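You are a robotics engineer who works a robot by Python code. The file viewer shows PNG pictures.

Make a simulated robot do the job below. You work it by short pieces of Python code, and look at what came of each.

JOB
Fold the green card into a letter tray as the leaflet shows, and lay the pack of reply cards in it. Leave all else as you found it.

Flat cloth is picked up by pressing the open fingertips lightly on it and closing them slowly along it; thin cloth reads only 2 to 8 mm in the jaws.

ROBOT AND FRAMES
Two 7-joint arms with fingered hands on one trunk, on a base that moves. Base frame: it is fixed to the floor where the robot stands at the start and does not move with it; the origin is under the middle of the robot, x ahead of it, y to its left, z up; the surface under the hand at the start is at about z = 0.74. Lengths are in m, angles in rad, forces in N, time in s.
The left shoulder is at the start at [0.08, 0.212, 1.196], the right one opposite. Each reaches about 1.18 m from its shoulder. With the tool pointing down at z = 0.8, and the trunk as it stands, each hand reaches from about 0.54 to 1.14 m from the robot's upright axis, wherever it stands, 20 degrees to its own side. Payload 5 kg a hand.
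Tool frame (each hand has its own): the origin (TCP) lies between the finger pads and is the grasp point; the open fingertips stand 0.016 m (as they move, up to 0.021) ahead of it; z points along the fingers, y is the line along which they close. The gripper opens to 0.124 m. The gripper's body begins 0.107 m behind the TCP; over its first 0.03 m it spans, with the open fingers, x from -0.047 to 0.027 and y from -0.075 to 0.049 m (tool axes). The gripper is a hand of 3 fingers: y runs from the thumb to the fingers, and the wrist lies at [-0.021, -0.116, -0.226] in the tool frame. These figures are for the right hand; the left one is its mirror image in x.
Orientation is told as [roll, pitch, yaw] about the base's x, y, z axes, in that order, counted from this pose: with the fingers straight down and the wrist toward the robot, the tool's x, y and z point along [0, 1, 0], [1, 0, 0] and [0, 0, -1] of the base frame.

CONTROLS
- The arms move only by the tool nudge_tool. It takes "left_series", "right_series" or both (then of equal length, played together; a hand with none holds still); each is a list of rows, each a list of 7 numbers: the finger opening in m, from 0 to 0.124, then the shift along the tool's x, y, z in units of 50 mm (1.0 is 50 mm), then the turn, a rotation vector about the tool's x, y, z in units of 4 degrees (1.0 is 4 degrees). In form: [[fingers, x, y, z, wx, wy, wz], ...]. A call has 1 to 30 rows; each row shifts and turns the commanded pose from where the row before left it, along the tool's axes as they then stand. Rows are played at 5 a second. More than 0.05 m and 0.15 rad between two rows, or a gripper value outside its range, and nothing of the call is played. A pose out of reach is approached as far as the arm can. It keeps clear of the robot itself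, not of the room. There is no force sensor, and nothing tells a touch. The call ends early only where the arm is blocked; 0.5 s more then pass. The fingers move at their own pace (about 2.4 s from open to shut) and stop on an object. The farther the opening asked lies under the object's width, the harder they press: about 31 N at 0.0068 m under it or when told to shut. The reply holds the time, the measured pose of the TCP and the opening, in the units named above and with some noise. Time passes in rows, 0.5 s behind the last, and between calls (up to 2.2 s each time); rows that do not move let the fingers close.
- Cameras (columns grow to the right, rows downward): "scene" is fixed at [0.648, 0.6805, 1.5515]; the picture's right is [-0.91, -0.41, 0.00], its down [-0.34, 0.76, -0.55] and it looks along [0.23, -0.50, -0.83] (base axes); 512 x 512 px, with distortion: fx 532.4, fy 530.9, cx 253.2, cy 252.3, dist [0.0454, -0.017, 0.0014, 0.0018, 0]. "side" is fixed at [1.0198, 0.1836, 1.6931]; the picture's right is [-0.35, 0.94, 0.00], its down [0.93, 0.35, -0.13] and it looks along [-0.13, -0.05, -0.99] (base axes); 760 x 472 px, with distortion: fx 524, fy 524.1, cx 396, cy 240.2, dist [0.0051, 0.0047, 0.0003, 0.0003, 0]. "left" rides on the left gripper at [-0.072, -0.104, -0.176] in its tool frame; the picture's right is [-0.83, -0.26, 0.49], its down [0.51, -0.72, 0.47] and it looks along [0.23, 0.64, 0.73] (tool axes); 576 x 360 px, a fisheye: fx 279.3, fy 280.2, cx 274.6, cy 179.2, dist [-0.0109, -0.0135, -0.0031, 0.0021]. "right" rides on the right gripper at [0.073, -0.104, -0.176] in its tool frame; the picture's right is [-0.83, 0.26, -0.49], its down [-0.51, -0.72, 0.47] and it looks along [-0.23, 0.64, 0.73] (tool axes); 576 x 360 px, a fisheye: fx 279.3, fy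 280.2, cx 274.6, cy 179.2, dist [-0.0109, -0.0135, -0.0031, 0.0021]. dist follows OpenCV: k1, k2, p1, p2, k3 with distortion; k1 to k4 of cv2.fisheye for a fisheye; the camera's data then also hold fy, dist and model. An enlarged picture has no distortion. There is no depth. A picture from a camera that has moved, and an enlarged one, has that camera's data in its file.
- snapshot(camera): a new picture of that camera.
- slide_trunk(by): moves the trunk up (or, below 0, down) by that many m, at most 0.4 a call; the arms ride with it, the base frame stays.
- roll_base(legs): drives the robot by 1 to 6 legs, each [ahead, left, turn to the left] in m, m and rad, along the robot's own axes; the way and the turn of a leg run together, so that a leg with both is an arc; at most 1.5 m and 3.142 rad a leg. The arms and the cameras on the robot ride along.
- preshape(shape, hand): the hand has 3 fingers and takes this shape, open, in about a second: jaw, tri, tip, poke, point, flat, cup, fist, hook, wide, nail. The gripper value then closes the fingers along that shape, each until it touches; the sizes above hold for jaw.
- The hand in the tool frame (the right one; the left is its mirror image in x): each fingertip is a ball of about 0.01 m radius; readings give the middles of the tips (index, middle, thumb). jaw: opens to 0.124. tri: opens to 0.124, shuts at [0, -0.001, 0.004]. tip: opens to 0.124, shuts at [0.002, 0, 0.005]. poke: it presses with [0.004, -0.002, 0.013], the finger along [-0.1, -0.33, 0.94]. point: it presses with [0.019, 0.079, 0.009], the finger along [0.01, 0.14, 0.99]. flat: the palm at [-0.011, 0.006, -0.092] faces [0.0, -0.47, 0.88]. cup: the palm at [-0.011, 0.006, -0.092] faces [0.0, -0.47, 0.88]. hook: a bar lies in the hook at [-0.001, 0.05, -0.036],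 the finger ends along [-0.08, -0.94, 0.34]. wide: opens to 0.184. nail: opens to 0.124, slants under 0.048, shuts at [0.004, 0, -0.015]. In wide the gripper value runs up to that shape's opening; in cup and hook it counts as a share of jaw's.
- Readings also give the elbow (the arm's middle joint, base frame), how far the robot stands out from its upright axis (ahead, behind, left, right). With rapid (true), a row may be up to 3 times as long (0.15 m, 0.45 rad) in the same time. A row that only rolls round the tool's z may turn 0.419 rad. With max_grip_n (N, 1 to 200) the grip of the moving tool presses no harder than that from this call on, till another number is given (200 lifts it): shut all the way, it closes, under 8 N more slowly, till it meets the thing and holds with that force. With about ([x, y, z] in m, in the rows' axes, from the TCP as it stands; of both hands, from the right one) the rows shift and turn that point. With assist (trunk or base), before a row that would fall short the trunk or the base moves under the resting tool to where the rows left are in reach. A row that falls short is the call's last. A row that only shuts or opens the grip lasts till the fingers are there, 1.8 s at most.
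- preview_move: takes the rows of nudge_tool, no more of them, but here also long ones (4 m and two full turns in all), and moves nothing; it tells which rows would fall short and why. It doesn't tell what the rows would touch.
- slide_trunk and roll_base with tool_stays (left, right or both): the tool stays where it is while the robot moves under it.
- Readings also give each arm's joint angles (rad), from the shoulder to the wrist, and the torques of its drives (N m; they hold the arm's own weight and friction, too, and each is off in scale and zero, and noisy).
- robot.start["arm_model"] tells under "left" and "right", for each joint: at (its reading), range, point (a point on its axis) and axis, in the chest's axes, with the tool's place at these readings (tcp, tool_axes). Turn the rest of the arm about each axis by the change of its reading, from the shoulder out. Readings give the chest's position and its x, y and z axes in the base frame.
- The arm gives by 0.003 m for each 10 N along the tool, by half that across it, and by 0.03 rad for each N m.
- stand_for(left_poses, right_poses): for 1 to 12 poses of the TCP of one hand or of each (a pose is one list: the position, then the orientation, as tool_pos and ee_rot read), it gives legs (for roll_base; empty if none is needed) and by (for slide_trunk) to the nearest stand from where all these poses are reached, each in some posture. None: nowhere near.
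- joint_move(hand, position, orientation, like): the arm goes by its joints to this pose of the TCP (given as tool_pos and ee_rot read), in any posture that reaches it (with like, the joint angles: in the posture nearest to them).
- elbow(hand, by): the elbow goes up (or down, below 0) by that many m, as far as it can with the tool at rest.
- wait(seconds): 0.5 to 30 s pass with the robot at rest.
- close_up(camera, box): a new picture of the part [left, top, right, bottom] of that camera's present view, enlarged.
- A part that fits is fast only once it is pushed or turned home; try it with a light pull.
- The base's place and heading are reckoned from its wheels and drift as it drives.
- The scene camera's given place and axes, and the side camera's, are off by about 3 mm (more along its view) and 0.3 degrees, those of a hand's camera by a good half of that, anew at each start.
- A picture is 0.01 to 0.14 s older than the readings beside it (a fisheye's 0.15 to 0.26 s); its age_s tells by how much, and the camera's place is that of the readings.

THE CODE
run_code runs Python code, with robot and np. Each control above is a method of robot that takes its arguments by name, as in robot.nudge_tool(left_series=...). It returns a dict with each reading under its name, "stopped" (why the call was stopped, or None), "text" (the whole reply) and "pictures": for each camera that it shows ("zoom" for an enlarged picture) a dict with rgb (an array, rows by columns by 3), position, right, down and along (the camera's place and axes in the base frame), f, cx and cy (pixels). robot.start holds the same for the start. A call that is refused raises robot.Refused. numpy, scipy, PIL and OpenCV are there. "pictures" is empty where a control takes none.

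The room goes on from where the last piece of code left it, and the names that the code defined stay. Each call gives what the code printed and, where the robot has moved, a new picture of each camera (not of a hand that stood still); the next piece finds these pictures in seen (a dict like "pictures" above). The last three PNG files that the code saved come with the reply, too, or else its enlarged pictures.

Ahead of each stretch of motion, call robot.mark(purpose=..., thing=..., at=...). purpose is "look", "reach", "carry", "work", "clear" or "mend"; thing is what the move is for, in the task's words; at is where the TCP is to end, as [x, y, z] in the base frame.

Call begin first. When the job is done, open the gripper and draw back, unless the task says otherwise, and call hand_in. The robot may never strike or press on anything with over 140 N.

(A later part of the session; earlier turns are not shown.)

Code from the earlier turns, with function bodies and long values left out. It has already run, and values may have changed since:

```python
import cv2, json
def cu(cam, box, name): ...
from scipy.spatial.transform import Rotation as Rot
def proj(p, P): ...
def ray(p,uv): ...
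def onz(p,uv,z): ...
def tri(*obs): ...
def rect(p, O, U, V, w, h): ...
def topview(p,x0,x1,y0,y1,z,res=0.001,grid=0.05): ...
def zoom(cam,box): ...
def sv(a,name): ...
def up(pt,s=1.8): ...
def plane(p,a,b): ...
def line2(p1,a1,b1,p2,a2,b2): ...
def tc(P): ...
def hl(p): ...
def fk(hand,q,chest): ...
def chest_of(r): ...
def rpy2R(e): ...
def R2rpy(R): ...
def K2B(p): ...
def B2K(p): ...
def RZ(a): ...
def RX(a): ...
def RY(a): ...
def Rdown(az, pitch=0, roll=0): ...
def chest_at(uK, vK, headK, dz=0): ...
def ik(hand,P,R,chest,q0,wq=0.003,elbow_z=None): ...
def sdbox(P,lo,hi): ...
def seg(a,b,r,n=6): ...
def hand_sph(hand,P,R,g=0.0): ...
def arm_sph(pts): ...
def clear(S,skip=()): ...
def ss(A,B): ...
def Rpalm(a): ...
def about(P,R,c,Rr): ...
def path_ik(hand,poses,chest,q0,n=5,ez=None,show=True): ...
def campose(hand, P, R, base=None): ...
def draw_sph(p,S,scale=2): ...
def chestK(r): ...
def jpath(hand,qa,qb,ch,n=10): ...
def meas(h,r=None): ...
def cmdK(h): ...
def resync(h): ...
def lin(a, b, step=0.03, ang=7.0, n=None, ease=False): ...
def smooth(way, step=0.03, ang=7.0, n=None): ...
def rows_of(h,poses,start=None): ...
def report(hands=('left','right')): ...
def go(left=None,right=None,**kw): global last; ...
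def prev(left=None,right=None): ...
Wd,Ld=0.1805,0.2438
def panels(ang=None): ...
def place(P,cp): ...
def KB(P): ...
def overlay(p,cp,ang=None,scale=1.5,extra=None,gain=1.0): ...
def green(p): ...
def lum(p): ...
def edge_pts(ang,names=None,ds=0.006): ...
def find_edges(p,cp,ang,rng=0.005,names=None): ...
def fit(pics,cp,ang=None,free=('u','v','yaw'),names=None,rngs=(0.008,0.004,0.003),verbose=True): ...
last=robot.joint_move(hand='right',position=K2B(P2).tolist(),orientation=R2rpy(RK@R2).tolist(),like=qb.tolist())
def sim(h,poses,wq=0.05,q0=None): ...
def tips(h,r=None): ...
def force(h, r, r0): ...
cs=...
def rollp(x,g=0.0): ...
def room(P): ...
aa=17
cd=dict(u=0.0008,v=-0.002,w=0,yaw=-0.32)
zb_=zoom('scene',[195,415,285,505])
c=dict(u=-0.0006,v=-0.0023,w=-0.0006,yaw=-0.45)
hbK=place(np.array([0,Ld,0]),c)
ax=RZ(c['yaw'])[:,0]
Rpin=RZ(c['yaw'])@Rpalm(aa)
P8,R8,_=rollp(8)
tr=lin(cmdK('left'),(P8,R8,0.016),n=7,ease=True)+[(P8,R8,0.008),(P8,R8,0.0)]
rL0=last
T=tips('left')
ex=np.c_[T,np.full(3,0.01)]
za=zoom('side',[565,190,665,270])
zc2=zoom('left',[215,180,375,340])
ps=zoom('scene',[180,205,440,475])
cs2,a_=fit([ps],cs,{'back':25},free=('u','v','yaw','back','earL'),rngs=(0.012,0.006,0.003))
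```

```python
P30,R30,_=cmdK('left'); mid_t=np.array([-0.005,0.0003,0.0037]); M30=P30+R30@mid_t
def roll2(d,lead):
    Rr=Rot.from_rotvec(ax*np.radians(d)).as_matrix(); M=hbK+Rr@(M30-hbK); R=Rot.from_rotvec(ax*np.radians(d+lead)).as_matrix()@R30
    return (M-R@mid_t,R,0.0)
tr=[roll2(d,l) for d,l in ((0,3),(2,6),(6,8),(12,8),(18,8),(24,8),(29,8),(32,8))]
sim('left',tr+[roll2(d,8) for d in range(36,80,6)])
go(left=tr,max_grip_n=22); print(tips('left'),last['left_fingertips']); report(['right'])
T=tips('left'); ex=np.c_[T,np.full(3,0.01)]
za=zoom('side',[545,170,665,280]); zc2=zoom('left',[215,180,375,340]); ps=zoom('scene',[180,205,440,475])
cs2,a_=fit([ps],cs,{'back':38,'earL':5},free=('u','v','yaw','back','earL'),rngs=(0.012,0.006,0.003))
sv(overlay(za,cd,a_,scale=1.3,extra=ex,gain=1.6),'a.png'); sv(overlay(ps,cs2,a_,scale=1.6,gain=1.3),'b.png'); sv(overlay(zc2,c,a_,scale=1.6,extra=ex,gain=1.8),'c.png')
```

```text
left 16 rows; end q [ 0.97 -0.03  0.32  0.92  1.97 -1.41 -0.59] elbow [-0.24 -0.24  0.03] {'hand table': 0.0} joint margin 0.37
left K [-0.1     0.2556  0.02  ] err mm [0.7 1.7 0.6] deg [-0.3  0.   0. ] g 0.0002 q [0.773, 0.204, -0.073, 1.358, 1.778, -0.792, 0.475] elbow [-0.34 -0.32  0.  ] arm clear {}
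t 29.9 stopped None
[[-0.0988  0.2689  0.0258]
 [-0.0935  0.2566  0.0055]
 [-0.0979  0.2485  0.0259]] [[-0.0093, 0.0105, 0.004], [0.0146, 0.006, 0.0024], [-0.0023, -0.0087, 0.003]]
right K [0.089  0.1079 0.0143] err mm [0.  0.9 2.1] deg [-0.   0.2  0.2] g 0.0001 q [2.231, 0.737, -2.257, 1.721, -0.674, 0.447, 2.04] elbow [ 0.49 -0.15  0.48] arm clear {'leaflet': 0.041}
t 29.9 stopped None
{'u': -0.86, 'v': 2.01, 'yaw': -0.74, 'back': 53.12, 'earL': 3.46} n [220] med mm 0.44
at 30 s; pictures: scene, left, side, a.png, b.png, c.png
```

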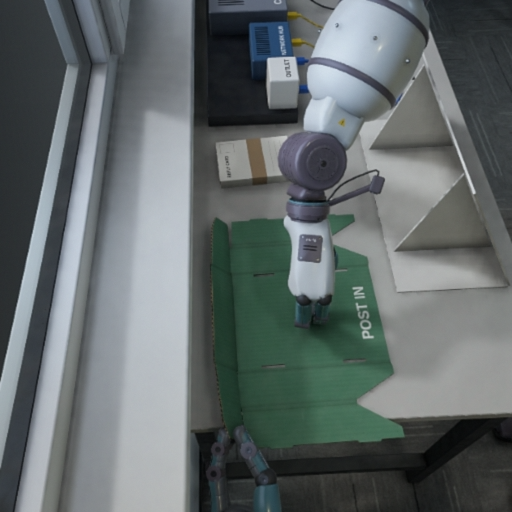

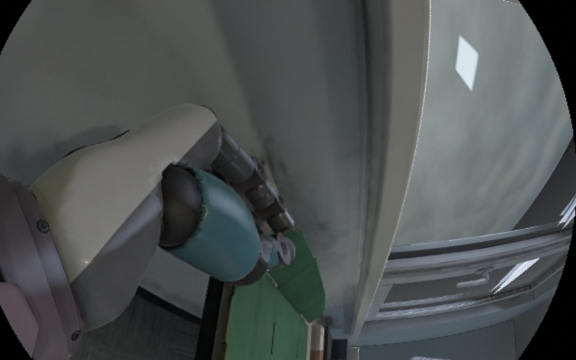

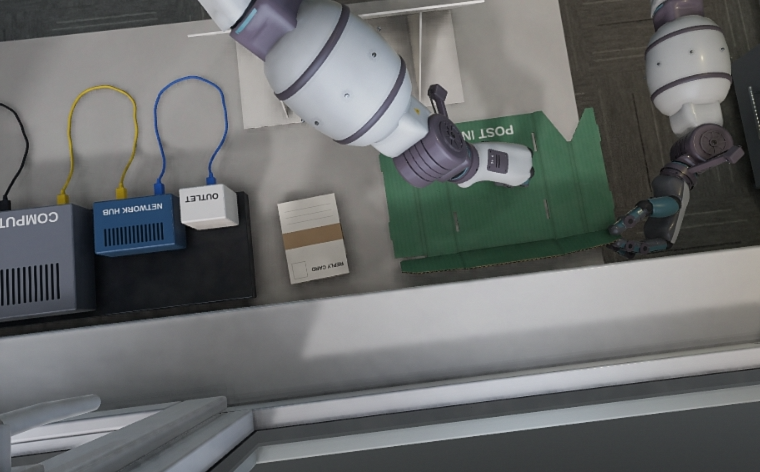

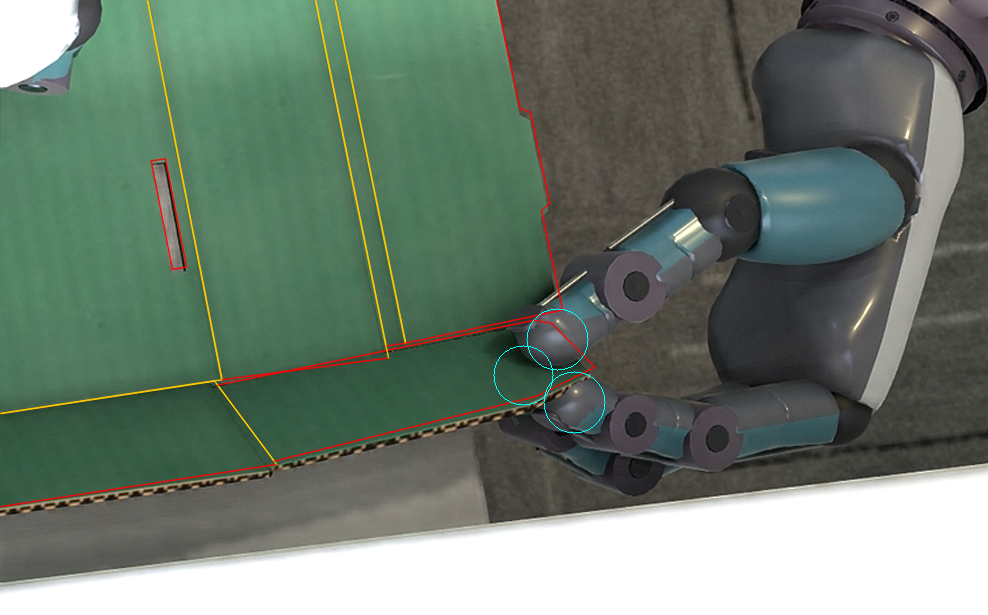

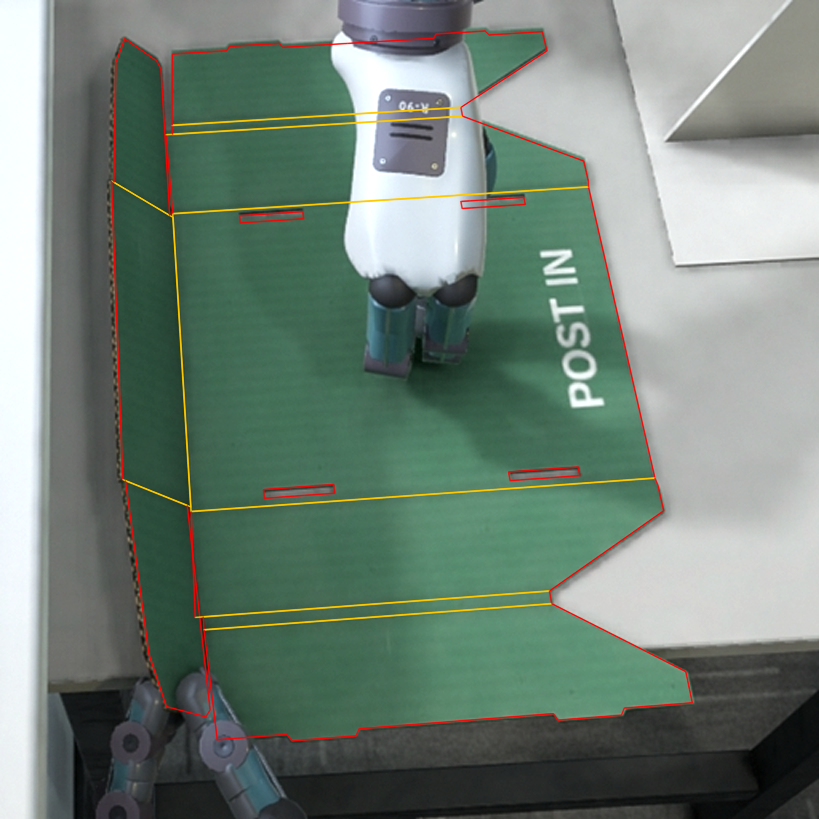

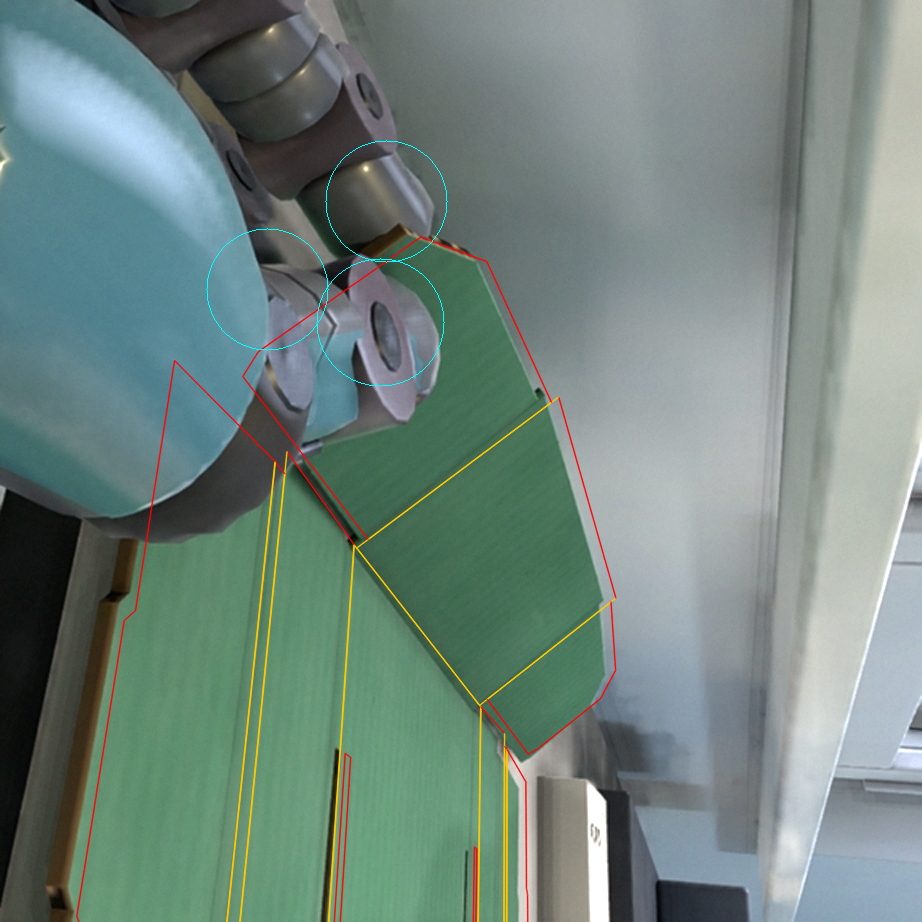

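```python
ds=list(np.linspace(32,88,13)[1:])
tr=[roll2(d,8) for d in ds]+[roll2(88,8)]
sim('left',tr); prev(left=tr)
go(left=tr); print(tips('left'),last['left_fingertips']); report(['right'])
T=tips('left'); ex=np.c_[T,np.full(3,0.01)]
za=zoom('side',[545,170,665,280]); ps=zoom('scene',[180,205,440,475])
cs2,a_=fit([ps],cs2,{'back':106,'earL':3},free=('u','v','yaw','back','earL'),rngs=(0.012,0.006,0.003))
sv(overlay(za,cd,a_,scale=1.3,extra=ex,gain=1.6),'a.png'); sv(overlay(ps,cs2,a_,scale=1.6,gain=1.3),'b.png')
```

```text
left 13 rows; end q [ 1.02  0.04  0.2   0.78  2.14 -1.49 -0.82] elbow [-0.26 -0.22  0.05] {'hand table': 0.003} joint margin 0.44
every row is in reach
left fingertips at the last pose, as now bent (base frame): [[0.739, 0.495, 0.778], [0.75, 0.496, 0.756], [0.728, 0.489, 0.76]]
left K [-0.0995  0.2336  0.0203] err mm [1.4 1.4 0.1] deg [-0.1 -0.2  0.3] g 0.0002 q [1.021, 0.047, 0.175, 0.773, 2.171, -1.478, -0.829] elbow [-0.27 -0.22  0.05] arm clear {}
t 32.7 stopped None
[[-0.0984  0.2362  0.0346]
 [-0.0913  0.2465  0.013 ]
 [-0.0977  0.2251  0.0167]] [[-0.0093, 0.0105, 0.004], [0.0153, 0.0062, 0.0038], [-0.0014, -0.009, 0.0023]]
right K [0.0885 0.1063 0.0155] err mm [-0.5 -0.7  3.3] deg [-0.   0.2  0.2] g 0.0001 q [2.229, 0.735, -2.258, 1.721, -0.674, 0.447, 2.04] elbow [ 0.48 -0.14  0.48] arm clear {'leaflet': 0.041}
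t 32.7 stopped None
{'u': -0.79, 'v': 1.68, 'yaw': -0.5, 'back': 109.27, 'earL': 1.29} n [220] med mm 0.44
at 33 s; pictures: scene, left, side, a.png, b.png
```

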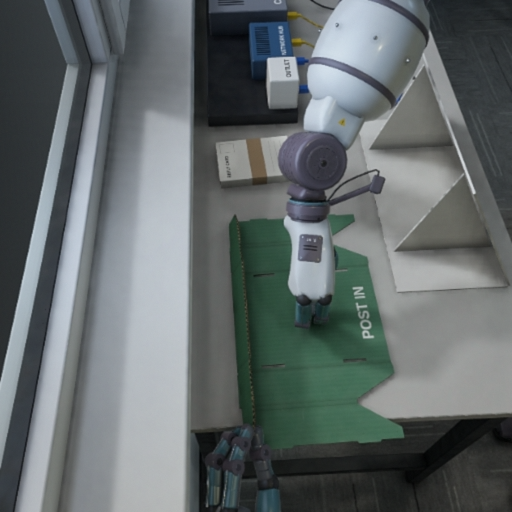

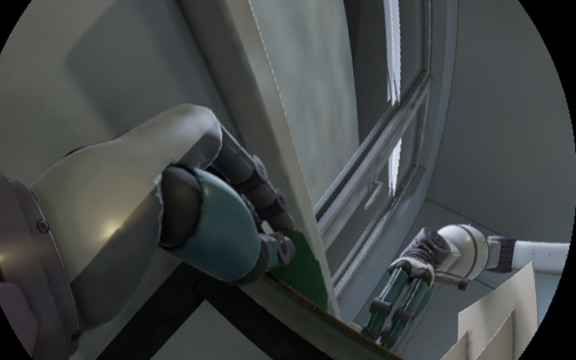

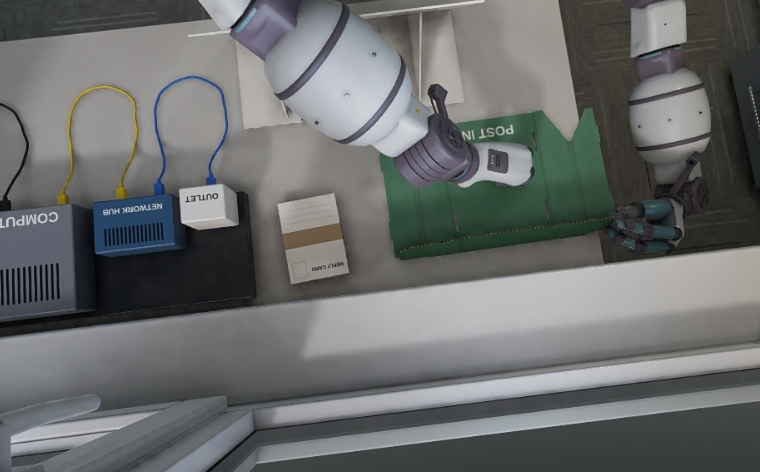

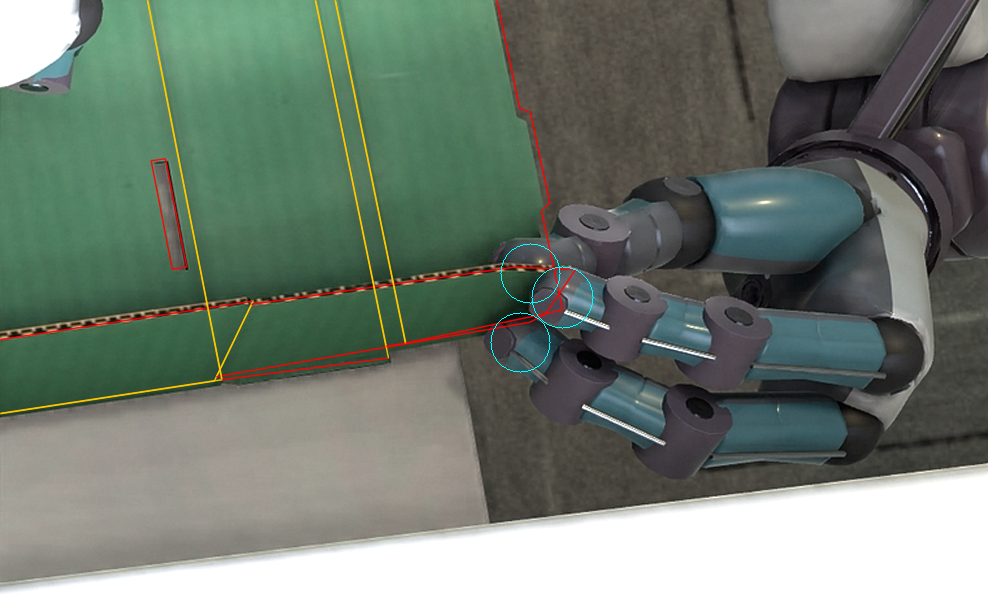

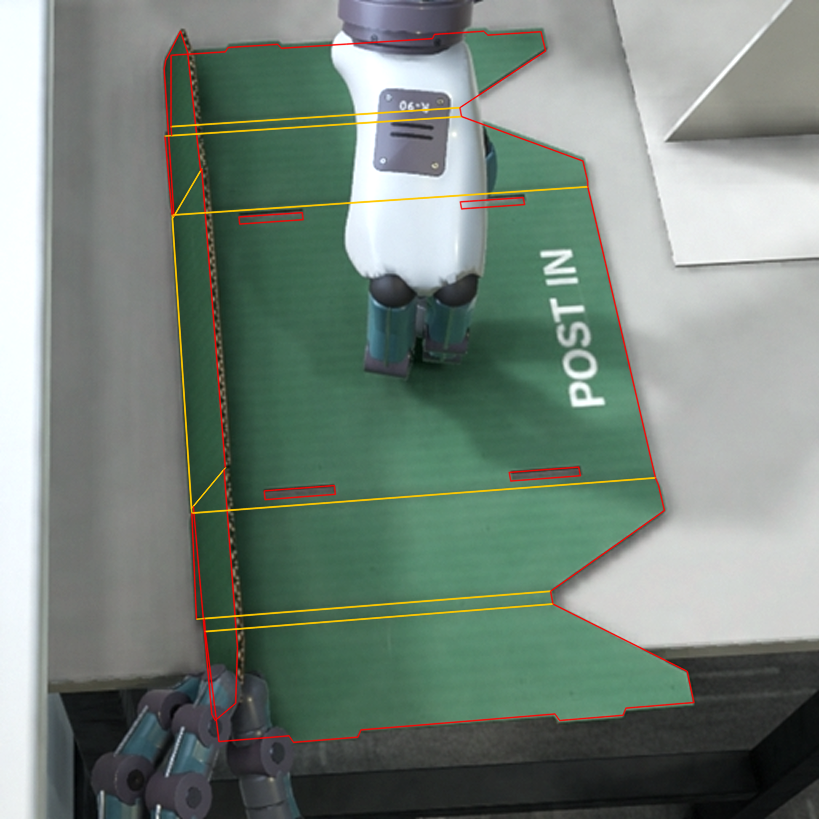

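```python
Pq,Rq,_=roll2(76,4)
Pq=Pq+0.004*Rq[:,1]+np.array([-0.002,0,0.002])
tr=lin(cmdK('left'),(Pq,Rq,0.022),n=6,ease=True)
robot.mark(purpose='clear',thing='green card (back wall)',at=K2B(Pq).tolist())
go(left=tr); print(tips('left'))
ps=zoom('scene',[180,205,440,475]); pd=zoom('side',[375,70,640,290])
cs2,a_=fit([ps],cs2,{'back':92,'earL':1},free=('u','v','yaw','back','earL','earR'),rngs=(0.012,0.006,0.003))
za=zoom('side',[545,170,665,280])
sv(overlay(za,cd,a_,scale=1.3,gain=1.6),'a.png'); sv(overlay(ps,cs2,a_,scale=1.6,gain=1.3),'b.png')
```

```text
left K [-0.1034  0.2407  0.0242] err mm [-0.7  0.7 -0.9] deg [0.3 0.1 0.2] g 0.0235 q [0.913, 0.065, 0.119, 0.988, 2.142, -1.236, -0.522] elbow [-0.28 -0.26  0.02] arm clear {}
t 34.4 stopped None
[[-0.1013  0.2588  0.0407]
 [-0.0944  0.2631  0.0185]
 [-0.1005  0.2182  0.0166]]
{'u': -1.08, 'v': 0.82, 'yaw': -0.27, 'back': 102.5, 'earL': -7.11, 'earR': -8.98} n [133] med mm 0.33
at 34 s; pictures: scene, left, side, a.png, b.png
```

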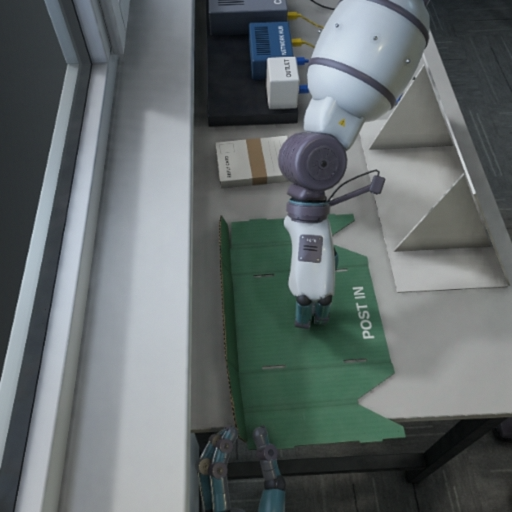

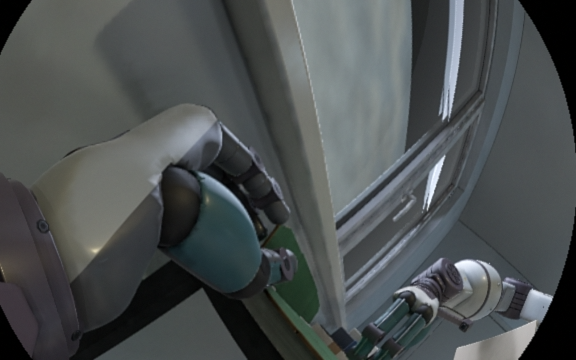

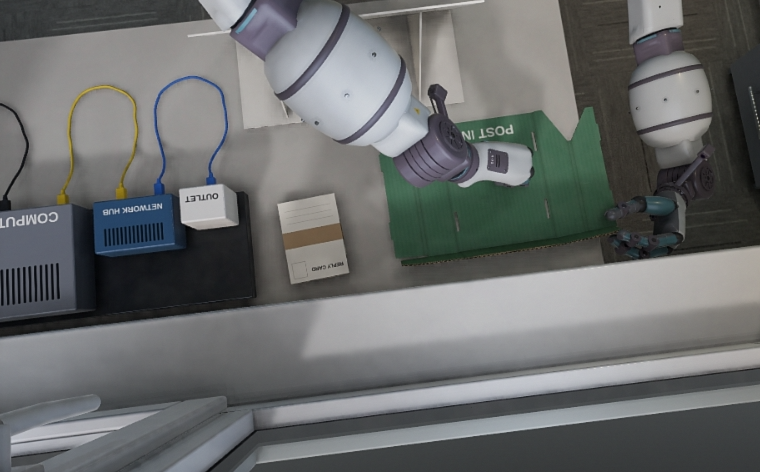

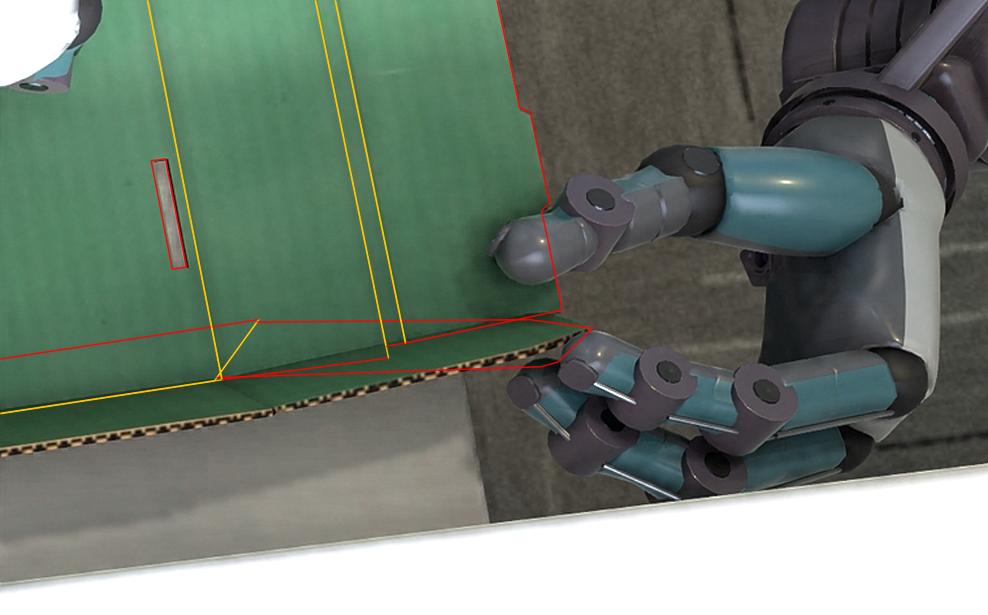

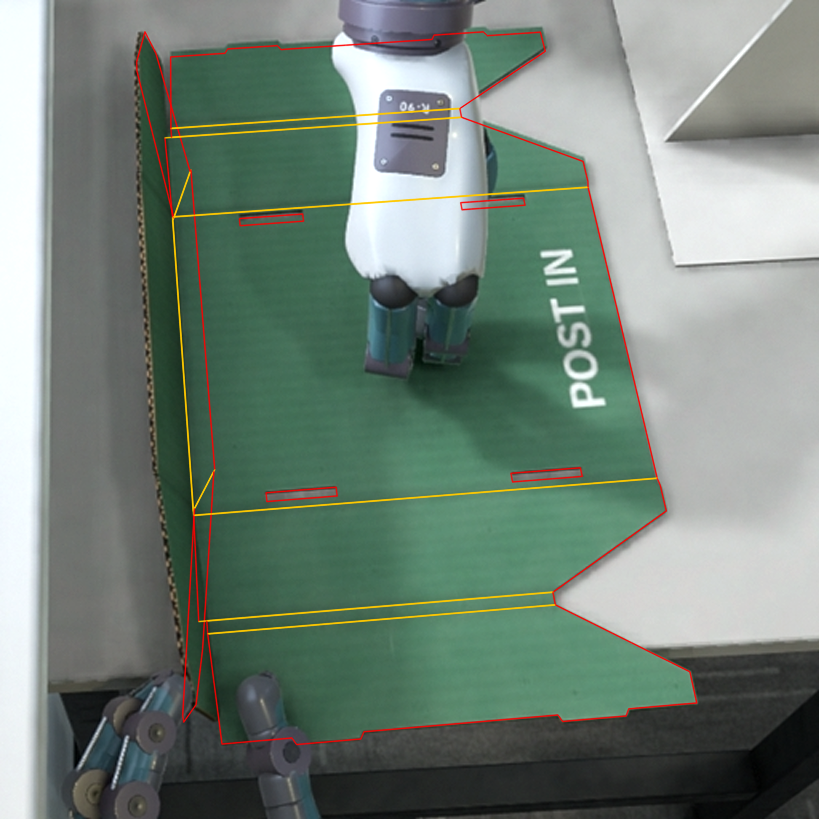

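```python
cs2,a_=fit([ps],cs2,{'back':70,'earL':5,'earR':0},free=('u','v','yaw','back','earL','earR'),rngs=(0.008,0.005,0.003))
cd2,a2=fit([pd],cd,{'back':70,'earL':5,'earR':0},free=('u','v','yaw','back','earL','earR'),rngs=(0.008,0.005,0.003))
sv(overlay(za,cd2,a2,scale=1.3,gain=1.6),'a.png'); sv(overlay(ps,cs2,a_,scale=1.6,gain=1.3),'b.png')
zr=zoom('left',[240,200,400,360]); sv(np.clip(cv2.resize(zr['rgb'],None,fx=1.6,fy=1.6)*1.8,0,255).astype(np.uint8),'c.png')
```

```text
{'u': -1.05, 'v': 0.88, 'yaw': -0.34, 'back': 73.45, 'earL': 3.56, 'earR': 0.31} n [195] med mm 0.34
{'u': -0.18, 'v': -1.24, 'yaw': -0.54, 'back': 74.24, 'earL': 3.75, 'earR': 0.61} n [193] med mm 0.26
at 34 s; pictures: a.png, b.png, c.png
```

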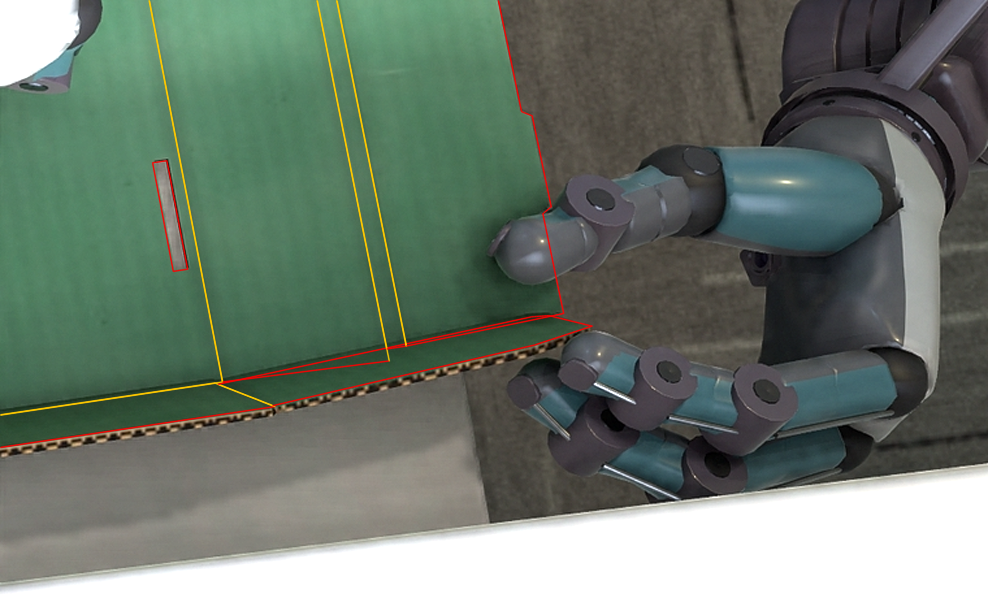

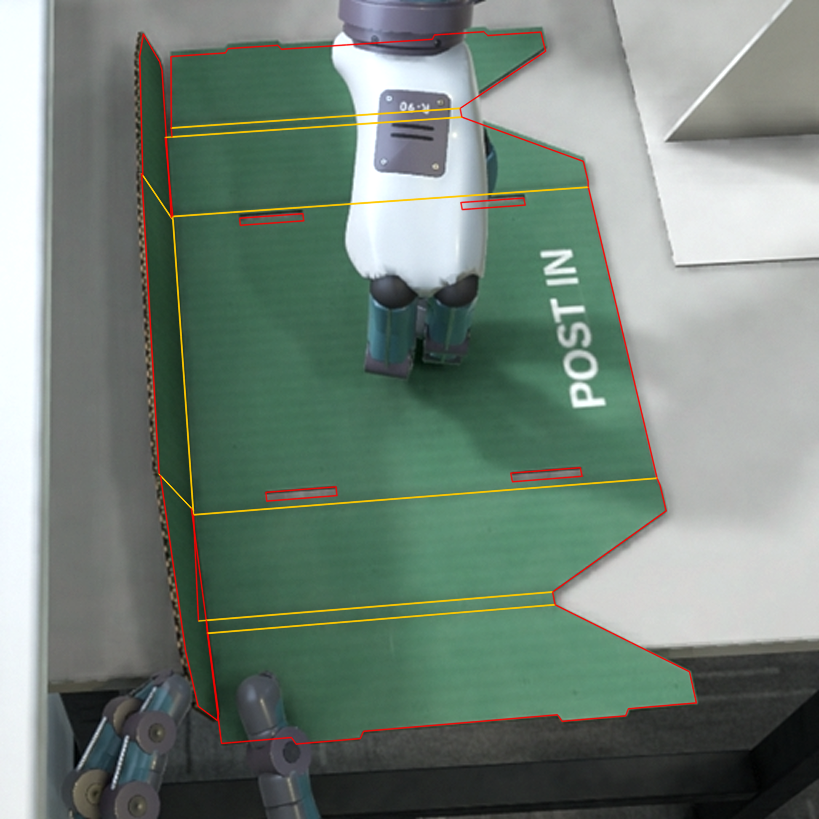

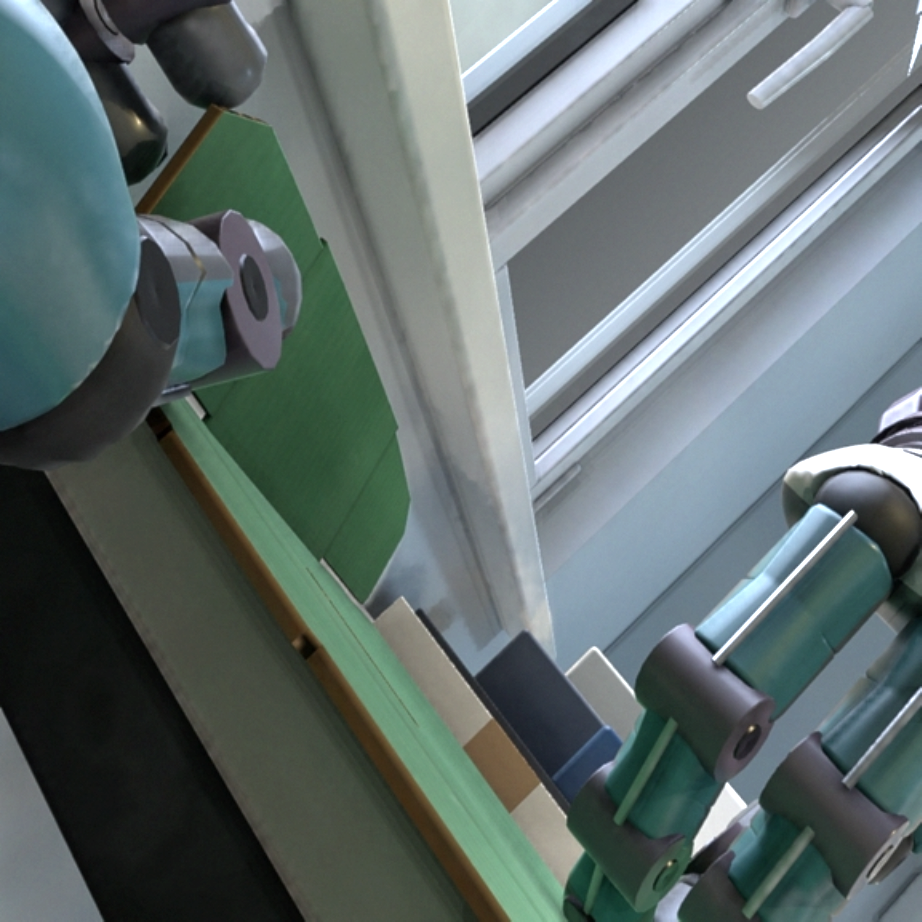

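```python
def hand_sph(hand,P,R,g=0.0):
    s=1 if hand=='right' else -1
    S=[[-0.021,-0.116,-0.226,0.064]]+seg([-0.021,-0.09,-0.19],[-0.021,-0.06,-0.15],0.04,3)
    S+=seg([-0.014,-0.03,-0.135],[-0.004,0.02,-0.112],0.031,4)+[[0.076,-0.112,-0.186,0.021]]+seg([0,-0.08,-0.18],[0.07,-0.11,-0.19],0.011,4)
    yf=0.0103+0.49*g; yt=-(0.0105+0.495*g)
    for x,x2 in ((0.0088,0.012),(-0.0155,-0.017)):
        t=[x,yf,0.0045]; d=[x,yf+0.0097-0.02*g,-0.012]; p=[(x+x2)/2,yf+0.0217-0.11*g,-0.044]; m=[x2,0.038,-0.1]
        S+=seg(t,d,0.0102,4)+seg(d,p,0.0115,6)+seg(p,m,0.012,7)
    t=[0,yt,0.0035]; d=[0,yt-0.013+0.1*g,-0.018]; p=[0,-0.04-0.15*g,-0.063]; m=[0.003,-0.028,-0.13]
    S+=seg(t,d,0.0102,5)+seg(d,p,0.0118,7)+seg(p,m,0.017,6)
    S=np.array(S,float); S[:,0]*=s
    return np.c_[np.array(P)+S[:,:3]@R.T,S[:,3]]
def poly_dist(X,P):
    n=sum(np.cross(P[i],P[(i+1)%len(P)]) for i in range(len(P))); n/=np.linalg.norm(n)
    h=(X-P[0])@n; e1=(P[1]-P[0])/np.linalg.norm(P[1]-P[0]); e2=np.cross(n,e1)
    Q=np.c_[(X-P[0])@e1,(X-P[0])@e2]; V=np.c_[(P-P[0])@e1,(P-P[0])@e2].astype(np.float32)*1000
    d=np.array([max(0,-cv2.pointPolygonTest(V,(float(q[0]*1000),float(q[1]*1000)),True)) for q in Q])/1000
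    return np.hypot(h,d)
def card_gap(S,cp,ang,thr=0.012,th=0.0013):
    out={}; S=S[S[:,2]<0.2]
    for n,(P,_) in panels(ang).items():
        if n.startswith('slot'): continue
        d=(poly_dist(S[:,:3],place(P,cp))-S[:,3]-th).min()
        if d<thr: out[n]=round(float(d)*1000,1)
    return out
def touch(h,P,R,g,dirn,cp,ang,name):
    # slide the hand along dirn till it just touches the panel
    Pp=place(panels(ang)[name][0],cp); dirn=np.array(dirn)/np.linalg.norm(dirn); P=np.array(P,float)-0.04*dirn
    for _ in range(40):
        S=hand_sph(h,P,R,g)[13:]; d=(poly_dist(S[:,:3],Pp)-S[:,3]-0.0013).min()
        if d<1e-4: break
        P=P+dirn*d
    return P
T=tips('left'); Pm,Rm=meas('left'); S=hand_sph('left',Pm,Rm,0.0235)
sv(overlay(za,cd2,a2,scale=1.3,gain=1.6,extra=S),'a.png')
c=dict(u=-0.0015,v=-0.002,w=-0.0006,yaw=-0.72)
Pr,Rr_=meas('right'); SR=np.vstack([hand_sph('right',Pr,Rr_),arm_sph(fk('right',last['right_joint angles'],chestK(last))[2])])
for az,pi,ro in ((45,15,-15),(30,20,-10),(20,25,15),(35,25,0),(20,25,20)):
    Rp=Rdown(az,pi,ro); print(az,pi,ro,np.round(Rp[:,2],2))
    for ph in (76,100,128):
        P=touch('left',place(np.array([0.028,Ld+0.02-(ph-76)*0.0008,0.040]),c),Rp,0,[0,-1,0],c,{'back':ph},'back')
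        S=hand_sph('left',P,Rp); print('  ',ph,np.round(P,4),clear(S),card_gap(S,c,{'back':ph}),round(ss(S,SR),3))
```

```text
45 15 -15 [ 0.36  0.01 -0.93]
   76 [0.0298 0.2866 0.0394] {'table': 0.026, 'sill': -0.029, 'wall': 0.016} {'back': 0.0, 'earL': 1.2} 0.109
   100 [0.0296 0.2642 0.0394] {'table': 0.026, 'sill': -0.008, 'wall': 0.038} {'back': 0.0, 'earL': 0.4} 0.101
   128 [0.0293 0.2371 0.0394] {'table': 0.026, 'sill': 0.019} {'back': 0.0, 'earL': 1.7} 0.081
30 20 -10 [ 0.38  0.03 -0.93]
   76 [0.0298 0.2815 0.0394] {'table': 0.025, 'sill': -0.018, 'wall': 0.028} {'back': 0.0, 'earL': 0.2} 0.124
   100 [0.0296 0.2592 0.0394] {'table': 0.025, 'sill': 0.004, 'wall': 0.05} {'back': 0.0, 'earL': -0.6} 0.106
   128 [0.0293 0.2356 0.0394] {'table': 0.025, 'sill': 0.028} {'back': 0.0, 'earL': 2.0} 0.083
20 25 15 [ 0.32  0.36 -0.88]
   76 [0.0298 0.2814 0.0394] {'table': 0.025, 'sill': 0.009, 'wall': 0.042} {'back': 0.0, 'earL': -1.9} 0.084
   100 [0.0296 0.2593 0.0394] {'table': 0.025, 'sill': 0.03} {'back': 0.0, 'earL': -2.7} 0.065
   128 [0.0293 0.2338 0.0394] {'table': 0.025} {'back': 0.0, 'earL': -0.0} 0.043
35 25 0 [ 0.35  0.24 -0.91]
   76 [0.0298 0.2878 0.0394] {'table': 0.025, 'sill': -0.01, 'wall': 0.032} {'back': 0.1, 'earL': -0.5} 0.108
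   100 [0.0296 0.2655 0.0394] {'table': 0.025, 'sill': 0.011} {'back': 0.1, 'earL': -1.5} 0.091
   128 [0.0293 0.2387 0.0394] {'table': 0.025, 'sill': 0.037} {'back': 0.0, 'earL': 0.2} 0.069
20 25 20 [ 0.29  0.44 -0.85]
   76 [0.0298 0.2825 0.0394] {'table': 0.025, 'sill': 0.012, 'wall': 0.041} {'back': 0.1, 'earL': -2.4} 0.075
   100 [0.0296 0.2605 0.0394] {'table': 0.025, 'sill': 0.033} {'back': 0.0, 'earL': -3.2} 0.057
   128 [0.0293 0.2344 0.0394] {'table': 0.025} {'back': 0.0, 'earL': 0.0} 0.035
at 34 s; pictures: a.png
```

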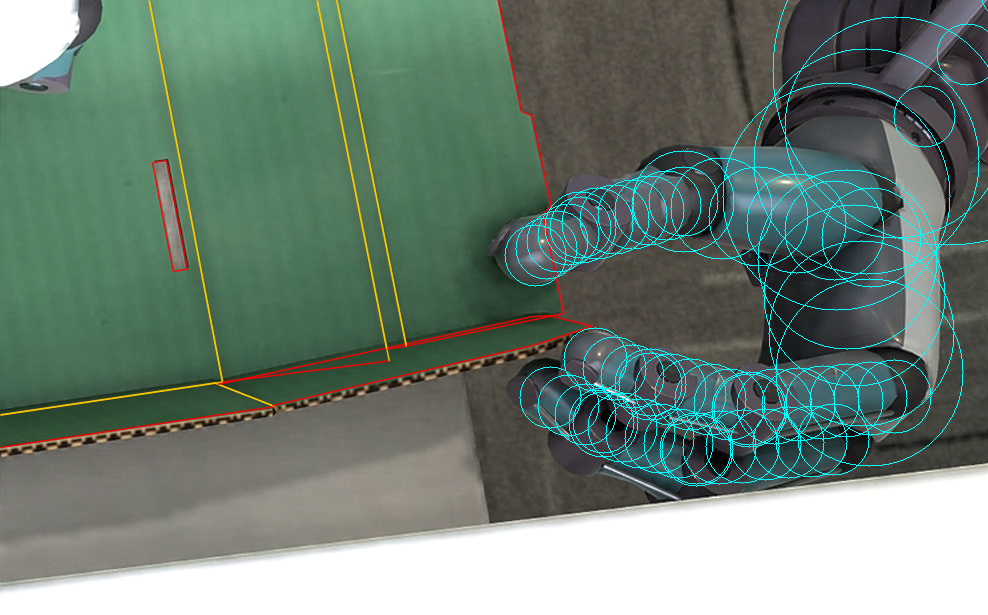

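```python
def check(h,tr,cp,angs,other=None,q0=None):
    Ss=sim(h,tr,q0=q0); w={}; o=1
    for i,S in enumerate(Ss):
        an=angs[i] if isinstance(angs,list) else angs
        for k,x in card_gap(S,cp,an).items():
            if x<w.get(k,(99,0))[0]: w[k]=(x,i)
        if other is not None: o=min(o,ss(S,other[min(i,len(other)-1)] if isinstance(other,list) else other))
    print('  card gaps (mm,row)',w,'other arm %.3f'%o); return Ss
Rw=Rdown(76,12,-25); g=0.036
def wallpose(ph): return (touch('left',place(np.array([0.02,Ld-0.012-(ph-76)*0.0008,0.0335-max(0,ph-100)*0.0001]),c),Rw,g,[0,-1,0],c,{'back':ph},'back'),Rw,g)
for ph in (74,90,110,128):
    P,R,_=wallpose(ph); S=hand_sph('left',P,R,g); print(ph,np.round(P,4),clear(S),card_gap(S,c,{'back':ph}),round(ss(S,SR),3), np.round(S[[13,30,47]],3).tolist())
a=cmdK('left'); W0=wallpose(74); W0=(W0[0]+[0,0.005,0.002],Rw,g)
m1=lin(a,W0,n=4)
way=[a,(np.array([-0.098,0.243,0.038]),m1[0][1],0.04),(np.array([-0.065,0.243,0.043]),m1[1][1],0.04),W0]
tr1=smooth(way,n=14)
check('left',tr1,c,{'back':74,'earL':3},SR)
phs=[80,90,100,110,118,124,128,128]; tr2=[wallpose(p) for p in phs]
check('left',tr2,c,[{'back':p} for p in phs],SR,q0=sim.q); prev(left=tr1+tr2)
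```

```text
74 [0.0214 0.2711 0.0329] {'table': 0.017, 'sill': -0.01, 'wall': 0.026} {'back': -6.9, 'earL': 3.1} 0.073 [[0.035, 0.297, 0.038, 0.01], [0.014, 0.302, 0.028, 0.01], [0.019, 0.244, 0.024, 0.01]]
90 [0.0213 0.2583 0.0329] {'table': 0.017, 'sill': 0.002, 'wall': 0.039} {'back': -1.1, 'earL': 6.3} 0.073 [[0.035, 0.284, 0.038, 0.01], [0.014, 0.289, 0.028, 0.01], [0.019, 0.231, 0.024, 0.01]]
110 [0.0211 0.2144 0.0319] {'table': 0.016, 'sill': 0.044} {'back': 0.0, 'earL': 4.5} 0.052 [[0.035, 0.24, 0.037, 0.01], [0.014, 0.245, 0.027, 0.01], [0.018, 0.187, 0.023, 0.01]]
128 [0.0209 0.2054 0.0301] {'table': 0.014} {'base': 10.8, 'back': 0.0, 'earL': 3.5} 0.048 [[0.035, 0.231, 0.035, 0.01], [0.014, 0.236, 0.025, 0.01], [0.018, 0.178, 0.022, 0.01]]
left 14 rows; end q [ 1.01  0.18 -0.41  1.63  0.44 -1.07  0.47] elbow [-0.31 -0.22  0.05] {'hand table': 0.019, 'hand sill': -0.015, 'hand wall': 0.021} joint margin 0.50
  card gaps (mm,row) {'earL': (-2.8, 12), 'inL': (3.8, 0), 'back': (-11.2, 13)} other arm 0.075
left 8 rows; end q [ 0.89  0.2  -0.41  1.82  0.39 -1.12  0.52] elbow [-0.32 -0.27  0.02] {'hand table': 0.014, 'hand sill': -0.005, 'hand wall': 0.031} joint margin 0.58
  card gaps (mm,row) {'back': (-4.8, 0), 'earL': (3.5, 4), 'base': (10.8, 6)} other arm 0.048
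every row is in reach
left fingertips at the last pose, as now bent (base frame): [[0.796, 0.376, 0.776], [0.788, 0.395, 0.766], [0.751, 0.368, 0.766]]
at 34 s; pictures: scene, side
```

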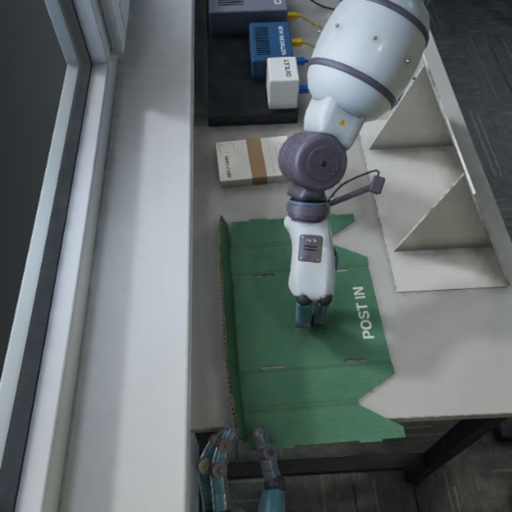

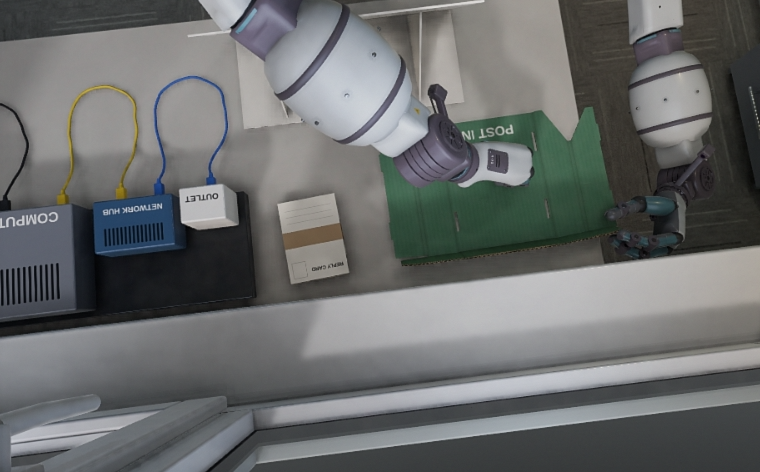

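```python
FING=slice(12,46); THUMB=slice(46,64)
print(len(hand_sph('left',[0,0,0],np.eye(3))))
def touch(h,P,R,g,dirn,cp,ang,name,part=FING,back=0.03):
    Pp=place(panels(ang)[name][0],cp); dirn=np.array(dirn,float)/np.linalg.norm(dirn); P=np.array(P,float)-back*dirn
    for _ in range(60):
        S=hand_sph(h,P,R,g)[part]; d=(poly_dist(S[:,:3],Pp)-S[:,3]-0.0013).min()
        if d<1e-4: break
        P=P+dirn*d
    return P
Rw=Rdown(72,10,-22); g=0.036
def wallpose(ph): return (touch('left',place(np.array([0.02,Ld-0.002-(ph-76)*0.0008,0.041-max(0,ph-100)*0.00012]),c),Rw,g,[0,-1,0],c,{'back':ph},'back'),Rw,g)
for ph in (74,90,110,128):
    P,R,_=wallpose(ph); S=hand_sph('left',P,R,g); print(ph,np.round(P,4),clear(S),card_gap(S,c,{'back':ph}),round(ss(S,SR),3), np.round(S[[12,29,46]],3).tolist())
a=cmdK('left'); W0=wallpose(74); W0=(W0[0]+[0,0.002,0.0],Rw,g)
m1=lin(a,W0,n=4)
way=[a,(np.array([-0.098,0.243,0.038]),m1[0][1],0.036),(np.array([-0.068,0.243,0.043]),m1[1][1],0.036),W0]
tr1=smooth(way,n=14)
check('left',tr1,c,{'back':74,'earL':3},SR)
phs=[80,90,100,110,118,124,128,128]; tr2=[wallpose(p) for p in phs]
check('left',tr2,c,[{'back':p} for p in phs],SR,q0=sim.q)
```

```text
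65
74 [0.0216 0.2417 0.0404] {'table': 0.025, 'sill': 0.011} {'back': 0.0} 0.071 [[-0.02, 0.107, 0.222, 0.011], [0.001, 0.27, 0.142, 0.012], [-0.025, 0.278, 0.131, 0.012]]
90 [0.0214 0.2284 0.0404] {'table': 0.025, 'sill': 0.025} {'back': 0.0, 'earL': 10.3} 0.062 [[-0.02, 0.093, 0.222, 0.011], [0.001, 0.256, 0.142, 0.012], [-0.025, 0.265, 0.131, 0.012]]
110 [0.0212 0.2134 0.0392] {'table': 0.024, 'sill': 0.039} {'back': 0.1, 'earL': 7.5} 0.053 [[-0.021, 0.078, 0.221, 0.011], [0.001, 0.241, 0.141, 0.012], [-0.025, 0.25, 0.13, 0.012]]
128 [0.021  0.1997 0.037 ] {'table': 0.022} {'back': 0.0, 'earL': 5.2} 0.046 [[-0.021, 0.065, 0.219, 0.011], [0.0, 0.227, 0.139, 0.012], [-0.025, 0.236, 0.128, 0.012]]
left 14 rows; end q [ 1.02  0.23 -0.46  1.7   0.5  -1.14  0.45] elbow [-0.33 -0.22  0.05] {'hand table': 0.02, 'hand sill': 0.009} joint margin 0.50
  card gaps (mm,row) {'earL': (0.1, 10), 'inL': (4.0, 0), 'back': (-0.4, 11)} other arm 0.073
left 8 rows; end q [ 0.94  0.25 -0.47  1.82  0.46 -1.17  0.49] elbow [-0.34 -0.25  0.04] {'hand table': 0.022, 'hand sill': 0.017} joint margin 0.64
  card gaps (mm,row) {'back': (0.0, 0), 'earL': (5.2, 6)} other arm 0.046
at 34 s; pictures: none, as the robot has not moved
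```

```python
FING=slice(13,47); THUMB=slice(47,65)
def finger_at(h,X,R,g):   # TCP that puts the index tip at X
    return np.array(X)-(hand_sph(h,[0,0,0],R,g)[13,:3])
Re0=Rdown(76,4,-22)
E0=(finger_at('left',place(np.array([-0.06,Ld+0.021,0.037]),c),Re0,0.11),Re0,0.11)
Wr=(wallpose(88)[0]+[-0.008,-0.004,0.001],Rw,0.05)
tr3=smooth([tr2[-1],Wr,E0],n=10)
check('left',tr3,c,[{'back':p} for p in (124,112,100,90,88,88,88,88,88,88)],SR,q0=sim.q)
robot.mark(purpose='work',thing='green card (step 2: press the back wall over so that it stays upright)',at=K2B(tr2[-1][0]).tolist())
go(left=tr1+tr2); 
ps=zoom('scene',[180,205,440,475]); pd=zoom('side',[375,70,640,290])
cs2,a_=fit([ps],cs2,{'back':127,'earL':2,'earR':0},free=('u','v','yaw','back'),rngs=(0.008,0.005,0.003))
cd2,a2=fit([pd],cd2,{'back':127,'earL':2,'earR':0},free=('u','v','yaw','back'),rngs=(0.008,0.005,0.003))
sv(overlay(ps,cs2,{'back':128,'earL':2},scale=1.6,gain=1.3),'b.png'); sv(overlay(pd,cd2,{'back':128,'earL':2},scale=1.4,gain=1.3),'a.png')
```

```text
left 10 rows; end q [ 0.93  0.38 -0.37  1.82  0.62 -1.25  0.45] elbow [-0.41 -0.26  0.05] {'hand table': 0.02, 'hand sill': 0.017} joint margin 0.65
  card gaps (mm,row) {'back': (10.4, 3), 'earL': (8.2, 9)} other arm 0.055
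left K [0.0204 0.2009 0.0379] err mm [-0.6  1.2  0.9] deg [ 0.2 -0.1  0.3] g 0.0379 q [1.007, 0.356, -0.59, 1.817, 0.497, -1.107, 0.625] elbow [-0.39 -0.23  0.06] arm clear {}
t 39.1 stopped None
{'u': 6.05, 'v': -7.21, 'yaw': 1.28, 'back': 112.21} n [153] med mm 0.39
{'u': 4.69, 'v': -9.67, 'yaw': 1.18, 'back': 113.47} n [181] med mm 0.35
at 39 s; pictures: scene, left, side, b.png, a.png
```

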